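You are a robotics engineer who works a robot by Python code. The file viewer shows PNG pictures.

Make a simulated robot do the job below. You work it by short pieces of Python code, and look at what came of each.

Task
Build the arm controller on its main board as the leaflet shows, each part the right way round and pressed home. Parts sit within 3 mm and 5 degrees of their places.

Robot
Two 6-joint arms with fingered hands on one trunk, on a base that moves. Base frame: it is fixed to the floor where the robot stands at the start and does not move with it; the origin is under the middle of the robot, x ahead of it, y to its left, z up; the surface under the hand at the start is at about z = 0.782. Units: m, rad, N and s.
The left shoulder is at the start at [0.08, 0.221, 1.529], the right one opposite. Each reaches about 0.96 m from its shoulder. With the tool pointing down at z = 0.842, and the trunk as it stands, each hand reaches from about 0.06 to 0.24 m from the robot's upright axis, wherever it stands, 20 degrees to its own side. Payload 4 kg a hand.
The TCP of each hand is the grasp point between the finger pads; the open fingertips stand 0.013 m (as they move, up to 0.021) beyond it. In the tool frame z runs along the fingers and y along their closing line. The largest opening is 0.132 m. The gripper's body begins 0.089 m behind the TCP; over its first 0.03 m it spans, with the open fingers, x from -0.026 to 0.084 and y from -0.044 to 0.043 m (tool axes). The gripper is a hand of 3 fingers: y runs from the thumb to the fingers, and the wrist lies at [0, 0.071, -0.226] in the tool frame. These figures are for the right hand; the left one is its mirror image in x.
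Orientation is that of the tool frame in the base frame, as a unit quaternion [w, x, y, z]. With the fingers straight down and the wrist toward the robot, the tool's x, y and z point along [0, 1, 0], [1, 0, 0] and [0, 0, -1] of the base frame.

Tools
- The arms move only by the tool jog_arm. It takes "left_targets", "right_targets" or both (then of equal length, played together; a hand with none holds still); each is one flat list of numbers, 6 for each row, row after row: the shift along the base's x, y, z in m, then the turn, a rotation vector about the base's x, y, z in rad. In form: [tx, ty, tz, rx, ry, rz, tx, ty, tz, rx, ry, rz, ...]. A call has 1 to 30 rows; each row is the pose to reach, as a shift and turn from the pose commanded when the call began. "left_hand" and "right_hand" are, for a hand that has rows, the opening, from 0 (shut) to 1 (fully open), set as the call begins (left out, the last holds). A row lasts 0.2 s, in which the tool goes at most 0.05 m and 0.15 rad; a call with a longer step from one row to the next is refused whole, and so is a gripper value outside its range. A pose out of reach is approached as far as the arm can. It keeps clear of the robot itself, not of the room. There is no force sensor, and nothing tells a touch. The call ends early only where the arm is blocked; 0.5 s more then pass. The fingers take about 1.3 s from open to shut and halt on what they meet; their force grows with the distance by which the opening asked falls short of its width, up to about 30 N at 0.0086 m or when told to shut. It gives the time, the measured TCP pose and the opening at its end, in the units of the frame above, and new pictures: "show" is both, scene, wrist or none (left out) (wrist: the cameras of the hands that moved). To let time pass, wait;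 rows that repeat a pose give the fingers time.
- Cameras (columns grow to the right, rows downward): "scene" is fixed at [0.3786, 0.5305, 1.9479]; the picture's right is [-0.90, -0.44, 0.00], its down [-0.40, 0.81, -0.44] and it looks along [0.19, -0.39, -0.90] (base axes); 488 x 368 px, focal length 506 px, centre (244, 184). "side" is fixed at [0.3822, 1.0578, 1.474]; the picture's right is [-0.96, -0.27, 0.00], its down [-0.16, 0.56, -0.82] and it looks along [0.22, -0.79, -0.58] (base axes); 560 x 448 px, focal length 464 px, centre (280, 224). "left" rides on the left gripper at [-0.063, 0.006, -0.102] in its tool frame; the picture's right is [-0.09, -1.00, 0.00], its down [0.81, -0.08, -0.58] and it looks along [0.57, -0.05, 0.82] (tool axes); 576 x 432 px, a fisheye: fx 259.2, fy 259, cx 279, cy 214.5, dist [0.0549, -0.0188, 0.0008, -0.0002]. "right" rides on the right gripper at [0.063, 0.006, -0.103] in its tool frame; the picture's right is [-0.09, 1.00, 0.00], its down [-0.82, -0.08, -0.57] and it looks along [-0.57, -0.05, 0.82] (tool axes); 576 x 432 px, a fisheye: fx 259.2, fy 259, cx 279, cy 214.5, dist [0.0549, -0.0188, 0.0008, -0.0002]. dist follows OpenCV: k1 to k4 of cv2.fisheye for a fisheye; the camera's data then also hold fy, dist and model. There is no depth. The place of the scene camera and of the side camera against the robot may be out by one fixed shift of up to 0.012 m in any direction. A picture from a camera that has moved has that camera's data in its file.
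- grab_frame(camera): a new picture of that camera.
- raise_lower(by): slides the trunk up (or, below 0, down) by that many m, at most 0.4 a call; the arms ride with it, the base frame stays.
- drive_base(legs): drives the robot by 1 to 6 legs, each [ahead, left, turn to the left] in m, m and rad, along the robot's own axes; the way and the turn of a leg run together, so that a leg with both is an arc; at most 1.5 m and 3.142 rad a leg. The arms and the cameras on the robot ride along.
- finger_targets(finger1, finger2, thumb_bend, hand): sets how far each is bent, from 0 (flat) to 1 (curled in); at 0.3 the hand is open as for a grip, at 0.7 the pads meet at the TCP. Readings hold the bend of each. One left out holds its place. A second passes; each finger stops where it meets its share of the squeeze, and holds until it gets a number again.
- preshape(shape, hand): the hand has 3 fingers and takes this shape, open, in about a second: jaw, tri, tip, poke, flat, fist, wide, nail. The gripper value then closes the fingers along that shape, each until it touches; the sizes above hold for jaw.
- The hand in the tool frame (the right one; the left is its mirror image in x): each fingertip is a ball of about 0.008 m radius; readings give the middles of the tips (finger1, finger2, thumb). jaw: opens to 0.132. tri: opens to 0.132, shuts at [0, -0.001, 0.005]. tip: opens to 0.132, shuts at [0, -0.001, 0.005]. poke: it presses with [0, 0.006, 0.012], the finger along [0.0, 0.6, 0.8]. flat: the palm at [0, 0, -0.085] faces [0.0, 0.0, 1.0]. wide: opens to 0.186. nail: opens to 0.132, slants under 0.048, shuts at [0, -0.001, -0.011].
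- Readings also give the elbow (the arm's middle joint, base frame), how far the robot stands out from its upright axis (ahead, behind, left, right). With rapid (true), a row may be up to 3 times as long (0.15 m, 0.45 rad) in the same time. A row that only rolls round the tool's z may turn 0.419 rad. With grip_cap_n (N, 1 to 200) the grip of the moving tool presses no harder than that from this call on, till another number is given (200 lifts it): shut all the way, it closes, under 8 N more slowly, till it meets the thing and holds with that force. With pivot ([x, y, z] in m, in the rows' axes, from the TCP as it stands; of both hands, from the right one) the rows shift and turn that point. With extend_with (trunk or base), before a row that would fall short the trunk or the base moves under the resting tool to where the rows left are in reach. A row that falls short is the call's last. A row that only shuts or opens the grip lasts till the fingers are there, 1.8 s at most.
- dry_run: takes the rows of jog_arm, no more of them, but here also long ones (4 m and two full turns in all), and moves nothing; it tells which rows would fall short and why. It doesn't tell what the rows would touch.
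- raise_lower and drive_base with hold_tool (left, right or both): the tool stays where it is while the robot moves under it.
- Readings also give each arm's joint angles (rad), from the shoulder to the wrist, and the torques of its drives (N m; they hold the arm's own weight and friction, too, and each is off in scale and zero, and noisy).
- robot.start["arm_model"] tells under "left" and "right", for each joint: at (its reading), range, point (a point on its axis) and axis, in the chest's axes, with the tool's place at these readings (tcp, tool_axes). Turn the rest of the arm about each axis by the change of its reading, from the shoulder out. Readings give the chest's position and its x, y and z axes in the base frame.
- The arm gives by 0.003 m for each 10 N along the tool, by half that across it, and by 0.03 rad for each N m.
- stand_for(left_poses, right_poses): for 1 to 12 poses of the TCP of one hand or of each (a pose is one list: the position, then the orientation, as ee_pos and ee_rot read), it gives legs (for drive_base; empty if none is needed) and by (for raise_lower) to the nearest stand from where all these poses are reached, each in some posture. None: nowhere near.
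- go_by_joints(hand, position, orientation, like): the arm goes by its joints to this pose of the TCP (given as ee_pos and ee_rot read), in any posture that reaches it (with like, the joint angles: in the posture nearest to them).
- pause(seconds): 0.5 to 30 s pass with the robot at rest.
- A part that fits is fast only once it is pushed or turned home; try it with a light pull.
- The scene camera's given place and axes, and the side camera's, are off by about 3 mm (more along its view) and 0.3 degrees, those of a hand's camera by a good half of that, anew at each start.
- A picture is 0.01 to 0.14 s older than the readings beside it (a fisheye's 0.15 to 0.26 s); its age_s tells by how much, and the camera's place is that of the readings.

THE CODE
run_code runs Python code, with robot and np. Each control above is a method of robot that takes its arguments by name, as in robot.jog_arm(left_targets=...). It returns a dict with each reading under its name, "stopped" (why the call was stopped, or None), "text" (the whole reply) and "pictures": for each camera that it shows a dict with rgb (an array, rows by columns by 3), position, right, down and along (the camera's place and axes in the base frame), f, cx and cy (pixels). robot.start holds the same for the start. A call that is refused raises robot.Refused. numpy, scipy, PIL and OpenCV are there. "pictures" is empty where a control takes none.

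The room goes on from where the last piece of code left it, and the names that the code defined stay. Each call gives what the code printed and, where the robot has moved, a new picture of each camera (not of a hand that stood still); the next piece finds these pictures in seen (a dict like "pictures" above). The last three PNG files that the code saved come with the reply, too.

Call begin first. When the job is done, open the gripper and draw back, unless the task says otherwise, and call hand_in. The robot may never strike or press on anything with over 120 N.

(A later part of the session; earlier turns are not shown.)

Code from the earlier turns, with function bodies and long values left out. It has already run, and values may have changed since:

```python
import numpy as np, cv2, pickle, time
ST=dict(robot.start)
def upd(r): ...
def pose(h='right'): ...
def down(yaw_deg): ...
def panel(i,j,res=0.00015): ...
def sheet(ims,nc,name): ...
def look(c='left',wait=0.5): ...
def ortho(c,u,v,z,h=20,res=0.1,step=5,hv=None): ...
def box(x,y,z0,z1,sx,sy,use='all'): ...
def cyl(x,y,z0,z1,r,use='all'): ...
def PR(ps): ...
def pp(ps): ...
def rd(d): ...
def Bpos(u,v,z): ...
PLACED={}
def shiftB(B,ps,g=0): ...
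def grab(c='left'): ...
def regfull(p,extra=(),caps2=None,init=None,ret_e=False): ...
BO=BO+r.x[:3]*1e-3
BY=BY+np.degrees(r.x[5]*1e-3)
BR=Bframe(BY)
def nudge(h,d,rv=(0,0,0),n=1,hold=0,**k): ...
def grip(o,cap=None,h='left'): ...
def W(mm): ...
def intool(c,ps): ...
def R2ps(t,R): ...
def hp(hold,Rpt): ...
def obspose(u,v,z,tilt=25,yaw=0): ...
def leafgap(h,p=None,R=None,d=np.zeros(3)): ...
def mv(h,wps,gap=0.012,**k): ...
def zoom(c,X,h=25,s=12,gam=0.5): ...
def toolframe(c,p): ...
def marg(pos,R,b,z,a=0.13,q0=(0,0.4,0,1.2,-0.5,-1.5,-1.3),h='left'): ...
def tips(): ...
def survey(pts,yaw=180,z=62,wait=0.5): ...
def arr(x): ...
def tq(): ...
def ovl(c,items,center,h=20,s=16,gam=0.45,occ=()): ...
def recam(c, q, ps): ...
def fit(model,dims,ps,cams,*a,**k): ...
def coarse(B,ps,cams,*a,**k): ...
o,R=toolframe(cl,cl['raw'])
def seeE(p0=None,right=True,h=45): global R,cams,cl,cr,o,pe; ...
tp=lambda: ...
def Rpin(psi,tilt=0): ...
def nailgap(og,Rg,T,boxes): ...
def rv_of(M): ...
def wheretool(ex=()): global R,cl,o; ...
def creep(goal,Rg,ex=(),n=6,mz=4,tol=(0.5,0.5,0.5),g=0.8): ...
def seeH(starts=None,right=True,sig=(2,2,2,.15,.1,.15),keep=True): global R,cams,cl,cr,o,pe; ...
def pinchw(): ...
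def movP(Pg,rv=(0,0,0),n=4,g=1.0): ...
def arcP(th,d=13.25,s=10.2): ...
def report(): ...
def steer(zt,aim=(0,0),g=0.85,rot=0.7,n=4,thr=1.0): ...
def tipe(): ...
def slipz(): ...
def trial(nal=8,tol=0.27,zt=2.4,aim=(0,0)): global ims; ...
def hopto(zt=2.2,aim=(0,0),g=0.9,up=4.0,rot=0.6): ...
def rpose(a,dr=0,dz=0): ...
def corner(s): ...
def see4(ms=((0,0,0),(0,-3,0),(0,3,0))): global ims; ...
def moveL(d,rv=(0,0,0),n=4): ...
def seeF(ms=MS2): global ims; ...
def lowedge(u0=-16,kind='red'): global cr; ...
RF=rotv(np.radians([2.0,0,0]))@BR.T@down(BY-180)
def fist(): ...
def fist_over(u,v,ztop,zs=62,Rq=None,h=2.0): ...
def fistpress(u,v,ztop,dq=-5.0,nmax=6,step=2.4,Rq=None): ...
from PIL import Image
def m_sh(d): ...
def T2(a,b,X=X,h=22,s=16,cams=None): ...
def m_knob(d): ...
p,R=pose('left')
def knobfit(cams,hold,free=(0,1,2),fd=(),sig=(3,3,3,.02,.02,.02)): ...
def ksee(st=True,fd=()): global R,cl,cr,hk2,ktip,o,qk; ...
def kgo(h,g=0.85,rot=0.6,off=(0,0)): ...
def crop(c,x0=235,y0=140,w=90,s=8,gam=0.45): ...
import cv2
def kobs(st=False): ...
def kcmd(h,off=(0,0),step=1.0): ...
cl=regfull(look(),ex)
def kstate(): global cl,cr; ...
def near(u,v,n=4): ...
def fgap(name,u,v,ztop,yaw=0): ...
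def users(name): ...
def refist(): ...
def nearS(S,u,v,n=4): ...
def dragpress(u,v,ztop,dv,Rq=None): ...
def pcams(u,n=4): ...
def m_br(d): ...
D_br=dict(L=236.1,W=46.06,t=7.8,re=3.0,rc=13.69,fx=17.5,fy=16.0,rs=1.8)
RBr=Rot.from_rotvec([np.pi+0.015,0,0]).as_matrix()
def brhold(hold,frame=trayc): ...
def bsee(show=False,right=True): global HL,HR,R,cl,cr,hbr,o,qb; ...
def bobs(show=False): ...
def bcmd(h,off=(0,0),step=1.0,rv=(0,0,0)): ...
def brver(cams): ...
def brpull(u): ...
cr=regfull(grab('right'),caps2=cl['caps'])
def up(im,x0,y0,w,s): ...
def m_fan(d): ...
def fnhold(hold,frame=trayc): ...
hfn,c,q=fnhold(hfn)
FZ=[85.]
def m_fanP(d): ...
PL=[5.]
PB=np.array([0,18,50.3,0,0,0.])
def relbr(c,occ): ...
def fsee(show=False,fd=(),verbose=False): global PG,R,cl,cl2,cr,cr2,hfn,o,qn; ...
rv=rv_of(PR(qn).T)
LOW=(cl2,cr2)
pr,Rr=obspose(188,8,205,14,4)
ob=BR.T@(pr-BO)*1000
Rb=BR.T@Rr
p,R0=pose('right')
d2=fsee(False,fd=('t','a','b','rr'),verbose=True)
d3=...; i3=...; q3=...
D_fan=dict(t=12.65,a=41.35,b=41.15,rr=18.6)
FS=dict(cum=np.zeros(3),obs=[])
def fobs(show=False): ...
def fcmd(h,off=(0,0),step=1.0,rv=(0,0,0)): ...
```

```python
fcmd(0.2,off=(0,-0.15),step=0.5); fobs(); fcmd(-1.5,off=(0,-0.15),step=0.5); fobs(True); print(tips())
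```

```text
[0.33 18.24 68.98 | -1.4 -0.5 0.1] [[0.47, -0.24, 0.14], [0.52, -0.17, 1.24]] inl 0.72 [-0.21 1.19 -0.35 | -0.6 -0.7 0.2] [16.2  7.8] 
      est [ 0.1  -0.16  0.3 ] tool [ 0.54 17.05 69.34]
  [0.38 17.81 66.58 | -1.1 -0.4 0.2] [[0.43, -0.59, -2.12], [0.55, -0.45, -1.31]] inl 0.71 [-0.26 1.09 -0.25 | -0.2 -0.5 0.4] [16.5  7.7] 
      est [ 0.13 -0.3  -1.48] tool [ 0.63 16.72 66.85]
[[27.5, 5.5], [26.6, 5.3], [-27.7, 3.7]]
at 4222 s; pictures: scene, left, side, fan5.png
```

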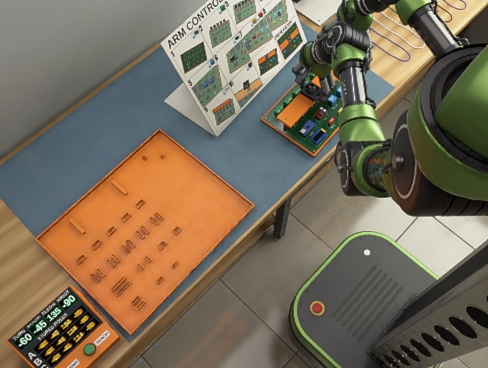

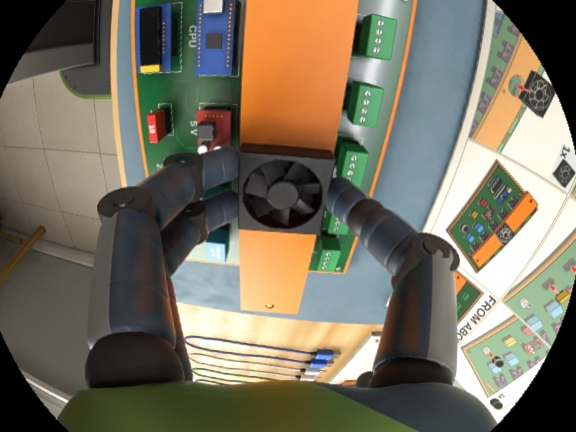

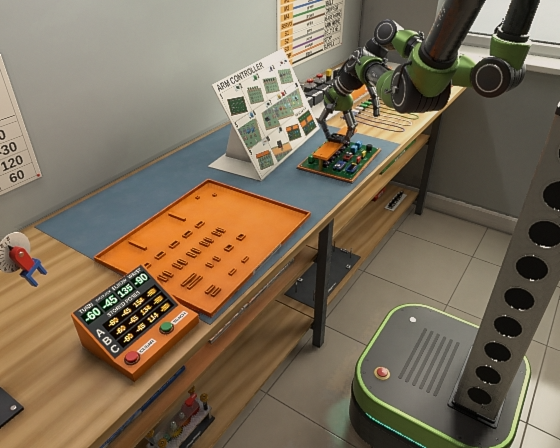

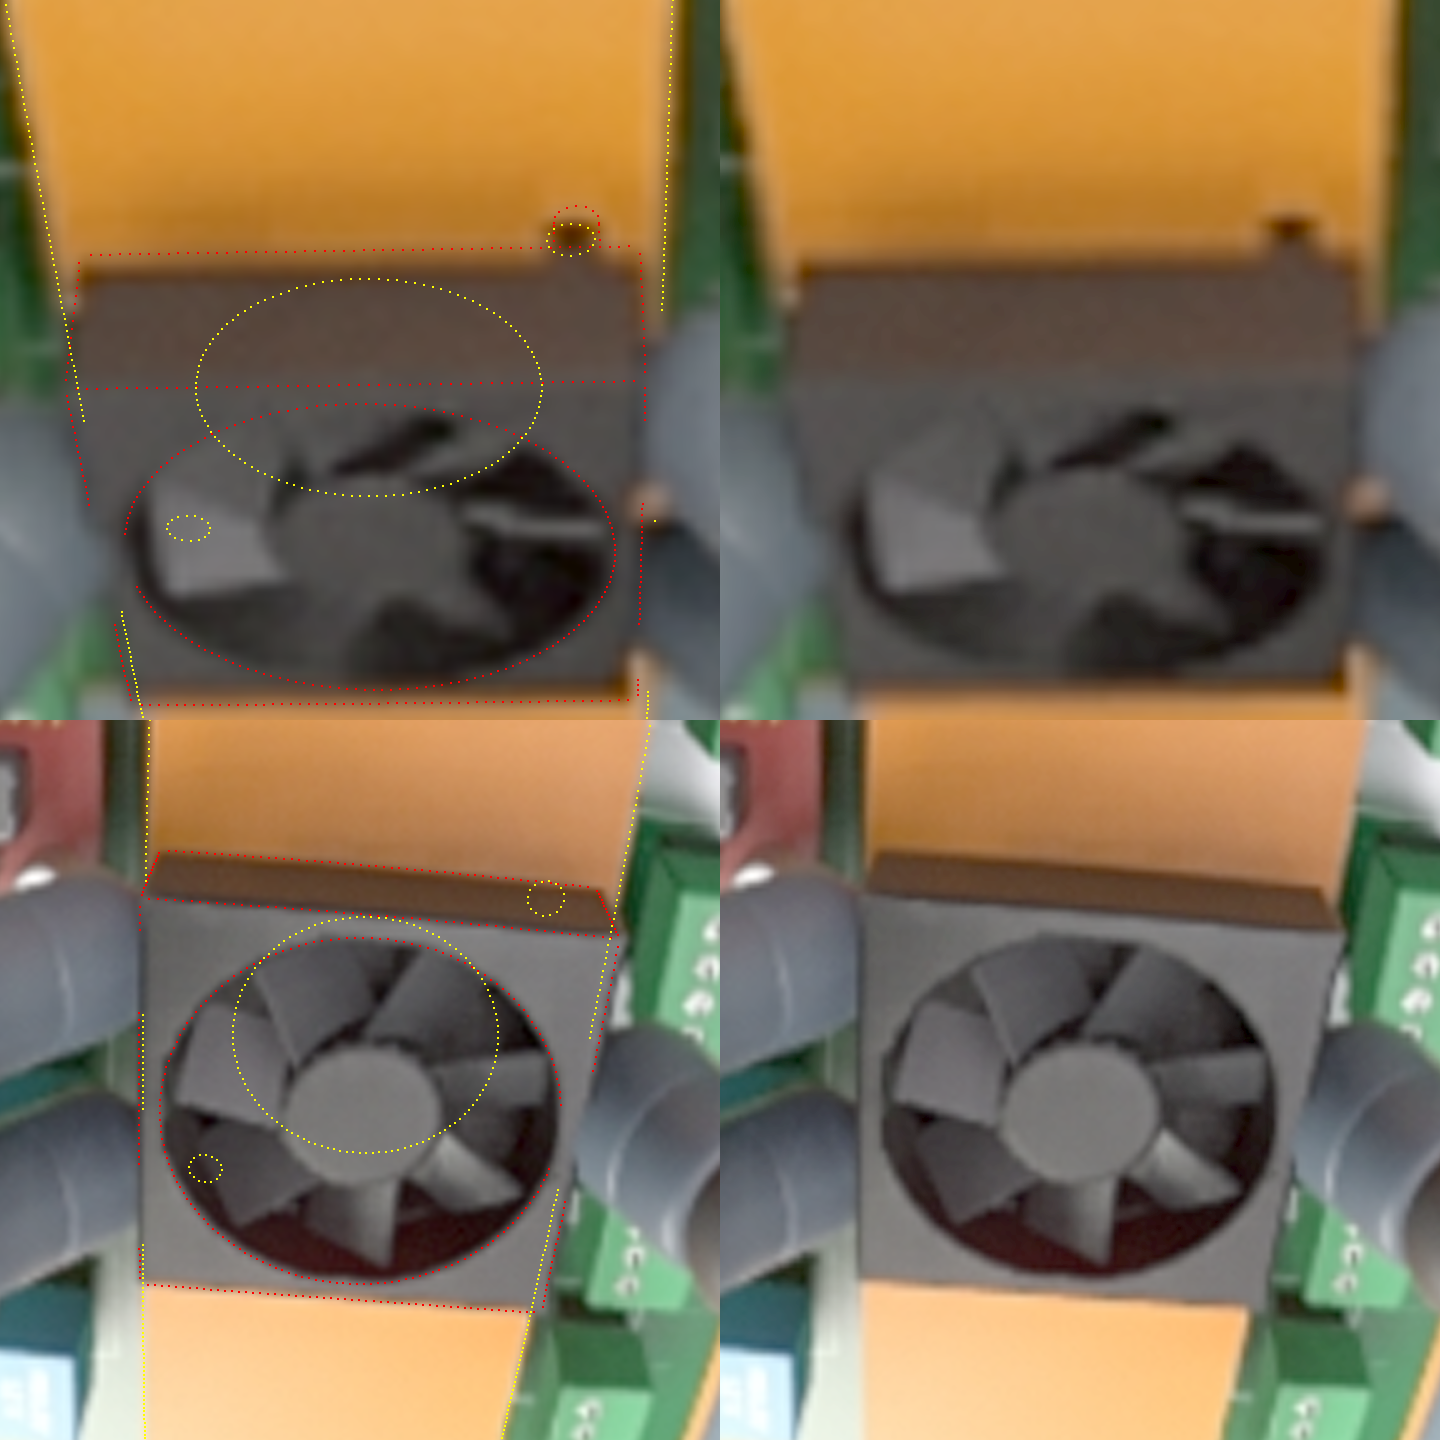

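```python
for h in(-3.3,-5.0,-6.5):
    fcmd(h,off=(0.15,-0.25),step=0.5); fobs(h<-6); print(tips())
    if max(PG[0][2],PG[1][2])>h+2.3: fsee(True); print('hangs'); break
```

```text
[0.05 17.81 64.94 | -0.8 -0.4 0.1] [[0.15, -0.46, -3.7], [0.21, -0.39, -3.02]] inl 0.74 [-0.06 0.97 -0.66 | 0.0 -0.5 0.3] [16.6  7.8] 
      est [ 0.22 -0.37 -3.27] tool [ 0.1  16.85 65.61]
[[27.5, 5.5], [26.6, 5.3], [-27.7, 3.7]]
  [0.22 18.22 63.28 | -0.8 -0.5 0.1] [[0.37, -0.06, -5.41], [0.41, -0.01, -4.63]] inl 0.77 [0.06 0.96 -0.89 | 0.1 -0.5 0.3] [16.2  7.9] 
      est [ 0.27 -0.19 -5.07] tool [ 0.16 17.28 64.18]
[[27.5, 5.5], [26.6, 5.3], [-27.7, 3.7]]
  [-0.10 18.13 62.71 | -0.6 -0.8 0.2] [[0.12, -0.12, -6.02], [0.2, -0.02, -5.16]] inl 0.72 [0.03 0.93 -0.47 | 0.2 -0.8 0.3] [14.5  6.9] 
      est [ 0.19 -0.2  -6.27] tool [-0.13 17.21 63.19]
[[27.5, 5.5], [26.6, 5.3], [-27.7, 3.7]]
at 4226 s; pictures: scene, left, side, fan5.png
```

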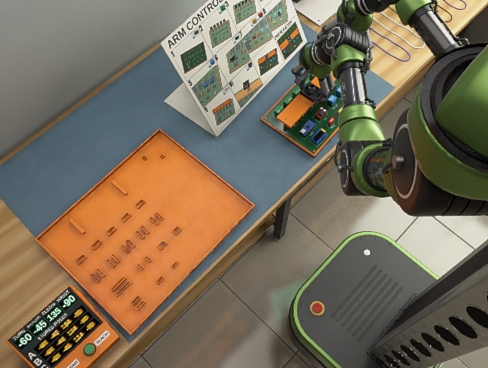

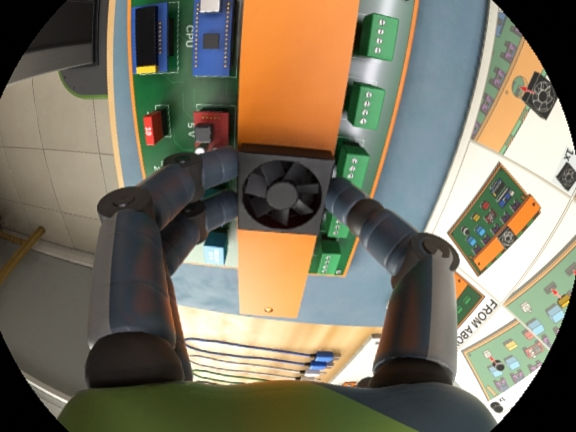

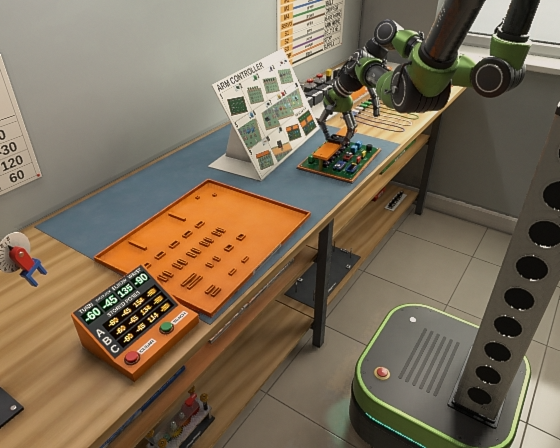

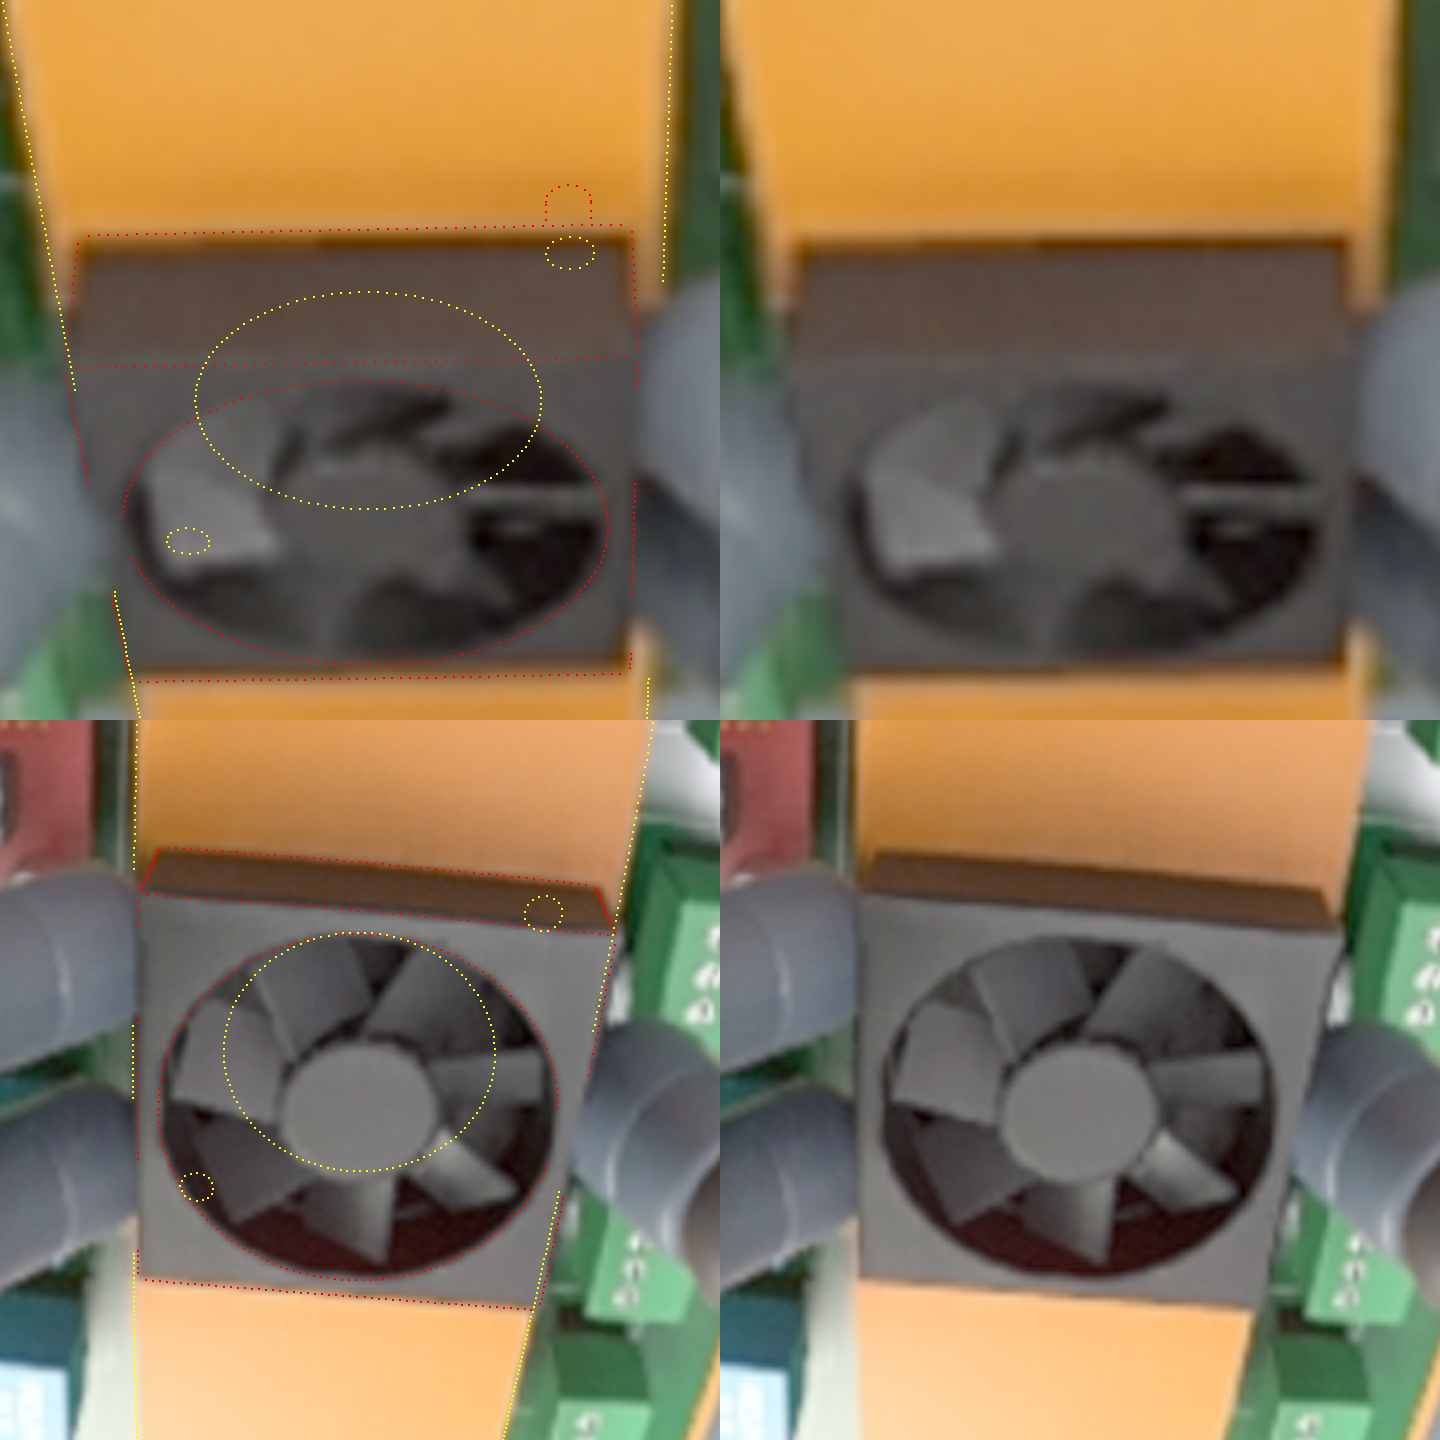

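```python
nudge('left',[0,0,0.001],n=2); grip(W(30),18); upd(robot.pause(seconds=0.8)); fsee(); t0=np.array([16.3,7.85]); tot=0
for i in range(5):
    nudge('left',BR@np.array([0,0,-1.8])/1000,n=3); tot+=1.8; fsee(); d=tq()-t0; print('      push %.1f'%tot,o.round(1),d.round(1),tips())
    if d[1]<-4.6 or o[2]<60.0: break
nudge('left',BR@np.array([0,0,tot-1.0])/1000,n=4); fsee(); print(o.round(1),(tq()-t0).round(1))
```

```text
[0.59 17.41 63.34 | 0.7 -0.1 0.1] [[0.56, -0.4, -4.77], [0.64, -0.31, -5.15]] inl 0.74 [-0.21 -0.05 0.31 | 1.5 -0.2 0.3] [16.2  7.7] 
  [0.53 17.82 62.28 | 0.4 -0.2 0.3] [[0.51, -0.14, -5.96], [0.66, 0.02, -6.07]] inl 0.70 [0.00 0.09 0.15 | 1.4 -0.2 0.4] [13.6  6.7] 
      push 1.8 [ 0.5 17.7 62.1] [-2.7 -1.2] [[27.5, 5.5], [26.6, 5.3], [-26.3, 2.3]]
  [1.40 17.83 62.47 | 0.2 0.4 0.1] [[1.25, -0.14, -5.65], [1.29, -0.08, -6.01]] inl 0.69 [-0.30 0.40 0.97 | 1.1 0.1 0.2] [13.2  5.6] 
      push 3.6 [ 1.7 17.4 61.5] [-3.1 -2.2] [[26.2, 5.1], [25.7, 5.1], [-26.9, 3.5]]
  [1.63 17.84 62.61 | 0.0 0.6 -0.0] [[1.43, -0.15, -5.48], [1.42, -0.16, -5.9]] inl 0.70 [-0.28 0.45 1.37 | 0.9 0.4 0.1] [11.9  4.5] 
      push 5.4 [ 1.9 17.4 61.2] [-4.4 -3.4] [[26.2, 5.1], [25.7, 5.1], [-26.9, 3.5]]
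  [1.50 17.76 62.48 | 0.4 0.6 0.2] [[1.25, -0.19, -5.53], [1.35, -0.07, -6.12]] inl 0.71 [-0.25 0.33 1.60 | 1.2 0.5 0.3] [10.5  3.1] 
      push 7.2 [ 1.7 17.4 60.9] [-5.8 -4.8] [[26.2, 5.1], [25.7, 5.1], [-26.9, 3.5]]
  [1.21 17.82 62.46 | -0.3 0.3 -0.1] [[1.16, -0.23, -5.83], [1.09, -0.3, -5.85]] inl 0.72 [-0.21 0.49 0.76 | 0.6 0.0 0.0] [16.2  7.5] 
[ 1.4 17.3 61.7] [-0.1 -0.3]
at 4235 s; pictures: scene, side
```

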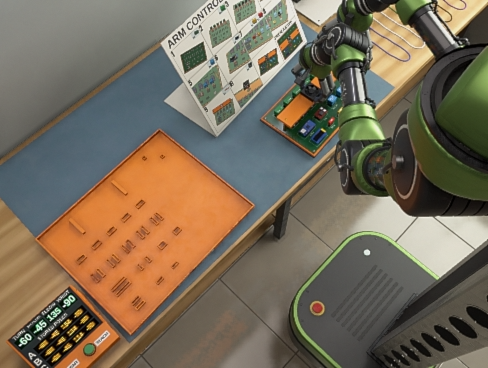

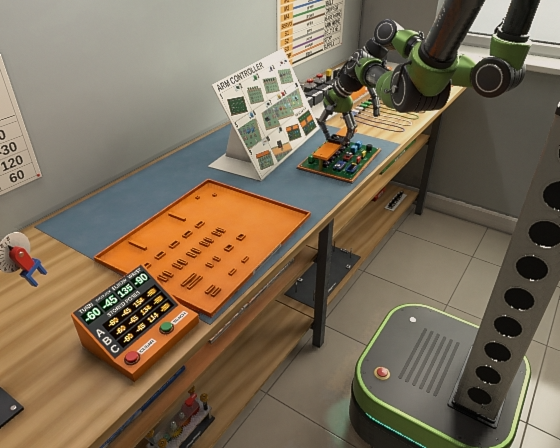

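```python
fsee(False,verbose=True)
grip(W(49),10); upd(robot.pause(seconds=0.7)); nudge('left',[0,0,0.026],n=6); grip(W(80),200)
def fanver(show=True):
    global cl,cr,cl2,cr2,qn
    ex=shiftB([box(0,0,-12,0,42,42)],np.array([0,18,62.5,0,0,0.]),2.0)
    cl=regfull(look(),ex); cr=regfull(grab('right'),ex,caps2=cl['caps']); p0=np.array([0,18,62.5,0,0,0.])
    cl2,q1,i1=relbr(cl,ex); cr2,q2,i2=relbr(cr,ex); print('bridge L',pp(q1-PB),'R',pp(q2-PB))
    for nm,cs in(('board',[cl,cr]),('bridge',[cl2,cr2])):
        p=coarse(m_fan(D_fan),p0,cs,2,0.5,zs=(-1,0,1,2))
        qn,d,inf=fit(m_fan,D_fan,p,cs,free=(0,1,2,3,4,5),sig=(3,3,3,.05,.05,.05),srchs=(2,1.3,1)); print(' fan vs',nm,pp(qn-p0),inf,'tool',toolframe(cl,cl['raw'])[0].round(1))
    if show:
        it=[(m_fan(D_fan),p0),(m_br(D_br),PB)]
        sheet([ovl(cr2,it,np.array([0,18,56.]),h=45,s=9,gam=0.6),ovl(cl2,it,np.array([0,18,56.]),h=67,s=6,gam=0.6)[:804,:804].repeat(1,0) if False else cv2.resize(ovl(cl2,it,np.array([0,18,56.]),h=67,s=6,gam=0.6),(810,810))],2,'fan6.png')
fanver()
```

```text
bridge L [-1.48 0.07 0.75 | 0.0 -0.1 -0.0] {'n': 433, 'inl': 0.97, 'med': 0.11} R [0.92 0.07 0.99 | -0.0 -0.2 -0.1] {'n': 603, 'inl': 0.94, 'med': 0.1}
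  [1.27 17.91 62.47 | -0.4 0.4 -0.2] [[1.21, -0.14, -5.82], [1.09, -0.28, -5.83]] inl 0.71 [-0.23 0.55 0.77 | 0.5 0.2 -0.1] [16.6  7.6] 
bridge L [-0.33 0.07 0.50 | 0.0 -0.0 0.0] R [0.92 0.01 0.94 | -0.0 -0.2 -0.1]
 fan vs board [-0.07 -0.05 -0.19 | 0.2 -0.6 -0.0] {'n': 770, 'inl': 0.77, 'med': 0.26} tool [-0.4 17.6 88.9]
 fan vs bridge [0.13 -0.14 -0.37 | 0.3 -0.4 0.1] {'n': 774, 'inl': 0.76, 'med': 0.25} tool [-0.4 17.6 88.9]
at 4241 s; pictures: scene, left, side, fan6.png
```

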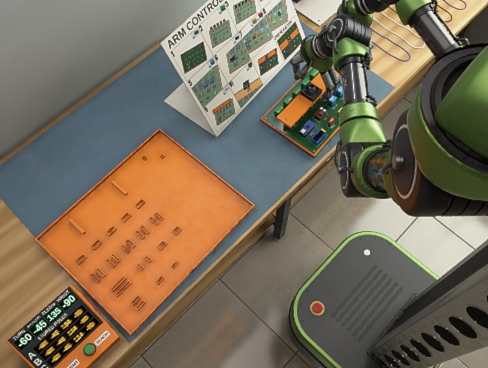

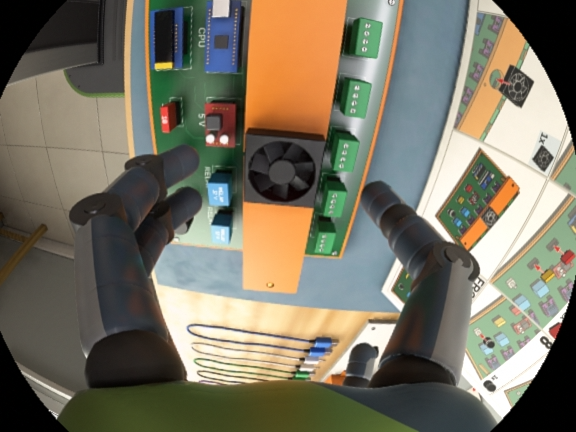

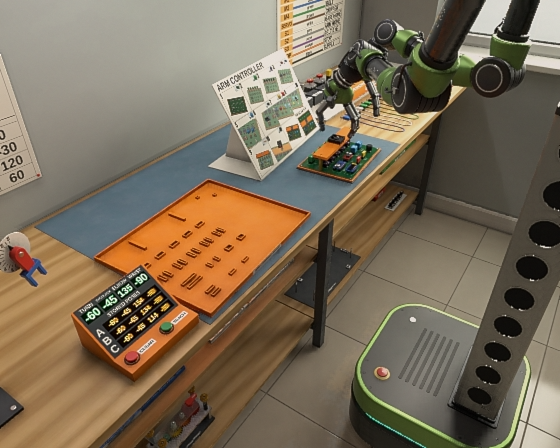

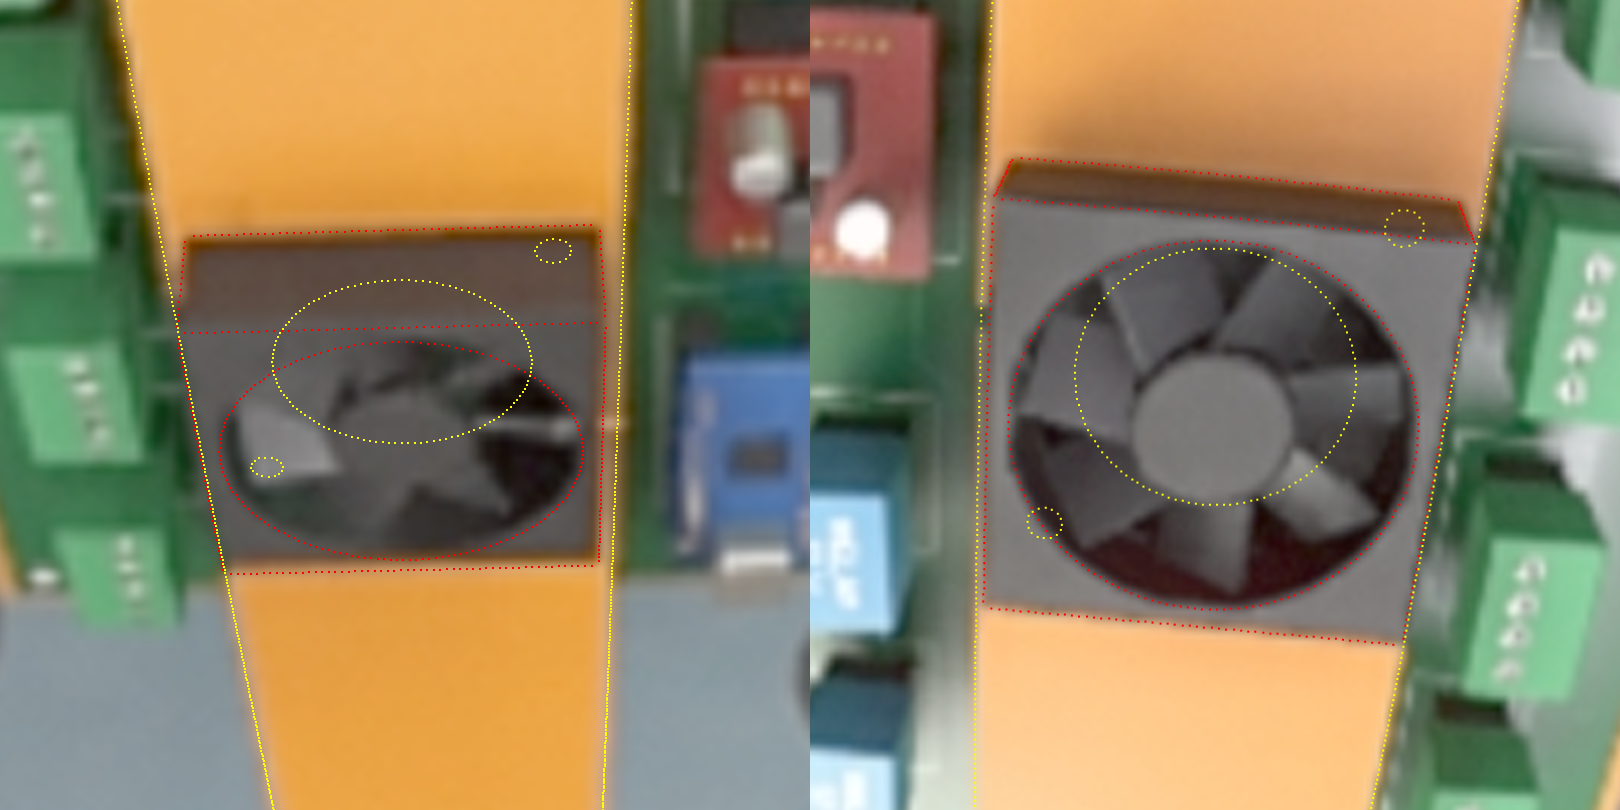

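```python
PLACED['fan']=shiftB([box(0,0,-12,0,41,41)],np.array([0,18,62.4,0,0,0.]))
mv('left',[(Bpos(0,18,95),BR@RF)],step=0.02); refist()
fistpress(0,17,63.5,dq=-5.5)
grip(W(80),200); fanver(False)
```

```text
at [ 0.2 16.5 85.4] err [ 0.4  1.8 -7.7] [-0.1 -0.  -0.3] [[0.7, 3.1], [1.4, 3.1], [2.1, 1.4]]
  at [ 1.  18.6 79.2] err [-0.4 -0.3 -1.5] [-0.2 -0.  -0.3] [[0.7, 3.1], [1.4, 3.1], [2.1, 1.4]]
  at [ 1.5 17.7 77.8] err [-0.9  0.6 -0.1] [-0.2 -0.1 -0.3] [[0.7, 3.1], [1.4, 3.1], [2.1, 1.4]]
  at [ 1.  17.4 78. ] err [-0.4  0.9 -0.3] [-0.2 -0.1 -0.3] [[0.7, 3.1], [1.4, 3.1], [2.1, 1.4]]
  at [ 0.5 18.2 77.4] err [0.1 0.1 0.3] [-0.2 -0.2 -0.3] [[0.7, 3.1], [1.4, 3.1], [2.1, 1.4]]
    push 2.4 [ 0.6 19.3 76.1] [-0.9 -1.1]
    push 4.8 [ 0.6 18.8 75.4] [-1.8 -1.8]
    push 7.2 [ 0.6 18.1 75.1] [-3.5 -3.1]
    push 9.6 [ 0.7 18.  74.9] [-4.2 -4.1]
    push 12.0 [ 0.8 17.7 74.5] [-5.5 -5.5]
bridge L [-0.09 0.01 0.54 | -0.0 -0.1 0.0] R [0.97 0.02 1.02 | -0.0 -0.2 -0.1]
 fan vs board [-0.10 -0.20 -0.05 | 0.2 -0.8 0.4] {'n': 752, 'inl': 0.7, 'med': 0.28} tool [ 0.2 19.6 98.1]
 fan vs bridge [-0.14 -0.25 -0.37 | 0.4 -0.9 0.3] {'n': 755, 'inl': 0.7, 'med': 0.28} tool [ 0.2 19.6 98.1]
at 4280 s; pictures: scene, left, side
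```

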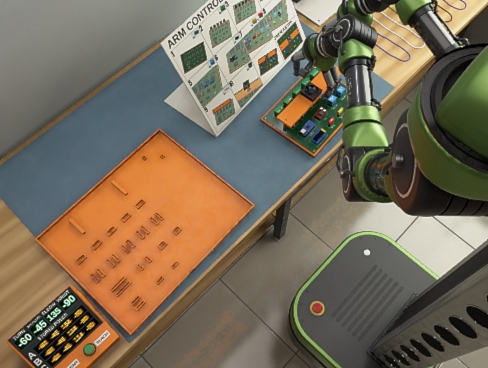

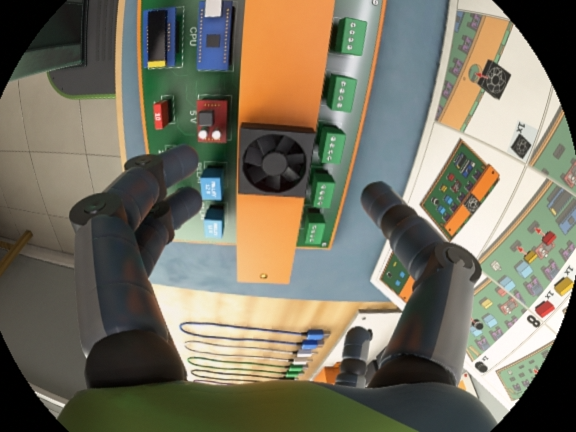

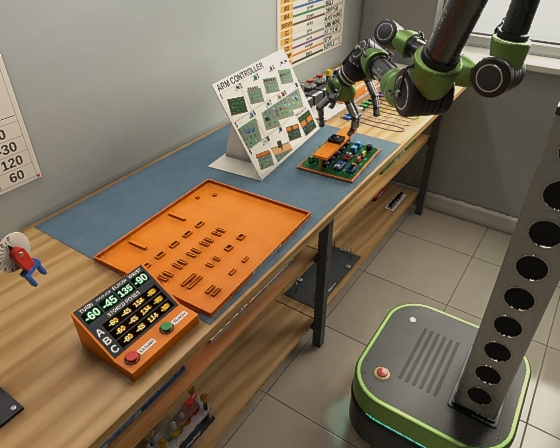

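```python
grip(W(49),200); Rq=RBr.T; og=np.array([0.6,17.4,63.3])
creep(og+[0,0,21],Rq,n=4,mz=8,tol=(1.5,0.8,2)); creep(og+[0,0,8],Rq,n=4,mz=8,tol=(1.5,0.8,2)); creep(og,Rq,n=4,mz=5,tol=(1.5,0.7,0.8))
grip(W(35),2); upd(robot.pause(seconds=1.8)); print(tips(),tq().round(1)); fanver(False)
for i in range(2): nudge('left',[0,0,0.0015],n=2); fanver(False); print(tips(),tq().round(1))
grip(W(49),10); upd(robot.pause(seconds=0.7)); nudge('left',[0,0,0.028],n=6); grip(W(90),200); fanver(False)
```

```text
at [ 0.3 19.6 98.1] err [  0.3  -2.2 -13.8] [-3.  -0.  -0.3] [[31.7, 4.8], [32.1, 5.3], [-32.8, 4.1]]
  at [ 0.8 17.5 89.5] err [-0.2 -0.1 -5.2] [-1.2  0.  -0.4] [[31.7, 4.8], [32.1, 5.3], [-32.8, 4.1]]
  at [ 0.1 16.9 85.3] err [ 0.5  0.5 -1. ] [-0.4 -0.1 -0.3] [[31.7, 4.8], [32.1, 5.3], [-32.8, 4.1]]
  at [ 0.5 17.3 85.6] err [  0.1   0.1 -14.3] [-0.4 -0.2 -0.3] [[31.7, 4.8], [32.1, 5.3], [-32.8, 4.1]]
  at [ 0.6 17.4 77.3] err [-0.  0. -6.] [-0.4 -0.2 -0.3] [[31.7, 4.8], [32.1, 5.3], [-32.8, 4.1]]
  at [ 0.4 17.3 73. ] err [ 0.2  0.1 -1.7] [-0.4 -0.1 -0.3] [[31.7, 4.8], [32.1, 5.3], [-32.8, 4.1]]
  at [ 0.3 17.2 73. ] err [ 0.3  0.2 -9.7] [-0.5 -0.1 -0.3] [[31.7, 4.8], [32.1, 5.3], [-32.8, 4.1]]
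  at [ 0.8 17.6 67.9] err [-0.2 -0.2 -4.6] [-0.5 -0.1 -0.3] [[31.7, 4.8], [32.1, 5.3], [-32.8, 4.1]]
  at [ 0.8 17.1 64.1] err [-0.2  0.3 -0.8] [-0.4 -0.1 -0.3] [[31.7, 4.8], [32.1, 5.3], [-32.8, 4.1]]
[[27.8, 5.0], [28.1, 4.9], [-29.1, 3.5]] [16.4  8. ]
bridge L [-0.12 0.08 0.48 | 0.0 0.1 0.1] R [0.94 0.04 1.01 | -0.0 -0.1 -0.1]
 fan vs board [0.06 -0.01 -0.02 | 0.1 -0.4 0.0] {'n': 715, 'inl': 0.75, 'med': 0.26} tool [ 0.9 17.  63.8]
 fan vs bridge [0.08 -0.11 -0.35 | 0.2 -0.4 0.0] {'n': 709, 'inl': 0.75, 'med': 0.27} tool [ 0.9 17.  63.8]
bridge L [-1.20 -0.02 0.62 | 0.0 -0.2 -0.0] R [0.96 0.03 1.03 | -0.0 -0.1 -0.1]
 fan vs board [0.03 -0.07 -0.03 | 0.2 -0.4 0.2] {'n': 683, 'inl': 0.75, 'med': 0.28} tool [ 0.8 16.9 64.9]
 fan vs bridge [1.04 -0.09 -0.10 | -0.1 0.3 0.0] {'n': 704, 'inl': 0.72, 'med': 0.27} tool [ 0.8 16.9 64.9]
[[27.8, 5.0], [26.9, 5.1], [-29.1, 3.5]] [18.   8.6]
bridge L [-0.05 0.02 0.36 | 0.0 -0.0 0.0] R [1.00 0.07 1.06 | -0.0 -0.2 -0.2]
 fan vs board [-0.00 -0.13 -0.03 | 0.2 -0.5 0.2] {'n': 674, 'inl': 0.73, 'med': 0.24} tool [ 0.6 17.4 66.3]
 fan vs bridge [-0.02 -0.18 -0.37 | 0.3 -0.8 0.2] {'n': 677, 'inl': 0.75, 'med': 0.26} tool [ 0.6 17.4 66.3]
[[27.8, 5.0], [28.3, 5.4], [-29.1, 3.5]] [17.8  9. ]
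bridge L [-0.47 0.06 0.66 | 0.0 -0.1 0.0] R [0.97 -0.04 1.07 | -0.0 -0.2 -0.1]
 fan vs board [-0.12 -0.05 -0.14 | 0.1 -0.8 -0.0] {'n': 760, 'inl': 0.77, 'med': 0.25} tool [ 0.3 17.4 94.4]
 fan vs bridge [0.22 -0.09 -0.42 | 0.0 -0.4 0.0] {'n': 779, 'inl': 0.75, 'med': 0.28} tool [ 0.3 17.4 94.4]
at 4304 s; pictures: scene, left, side
```

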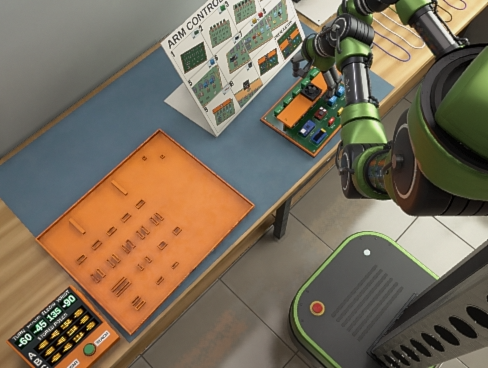

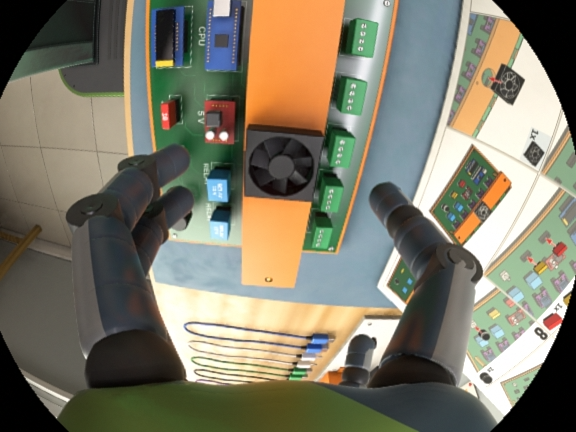

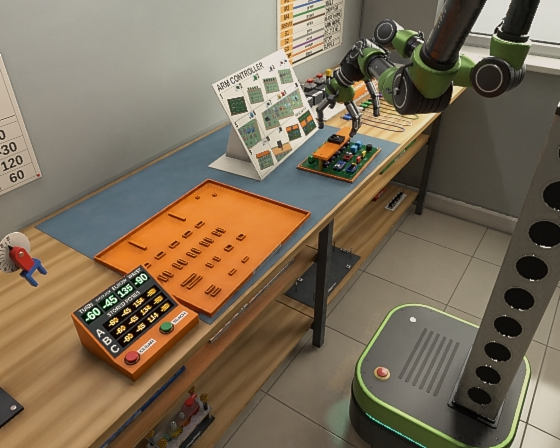

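```python
pr,Rr=obspose(330,-20,215,14,6); mv('right',[(pr,Rr)],step=0.025)
SVF=survey([(-100,-50),(-55,-50),(-10,-50),(35,-50),(80,-50),(100,45),(55,45),(10,45),(-35,45),(-80,45),(-125,45)],z=92)
mv('left',[(Bpos(-60,0,130),down(BY-180)),(Bpos(15,-5,215),down(BY-180))],step=0.025); grip(1.0,200)
ctop=regfull(look())
im=ortho(ctop,0,0,18,h=135,hv=100,res=0.2,step=1000)
Image.fromarray(np.array(im)).save('top.png')
P_=[[cv2.resize(arr(panel(c,r)),(470,408),interpolation=cv2.INTER_AREA) for c in range(4)] for r in range(3)]
Image.fromarray(np.vstack([np.hstack(r) for r in P_]).astype(np.uint8)).save('leafall.png')
```

```text
at 4330 s; pictures: scene, right, left, side, top.png, leafall.png
```

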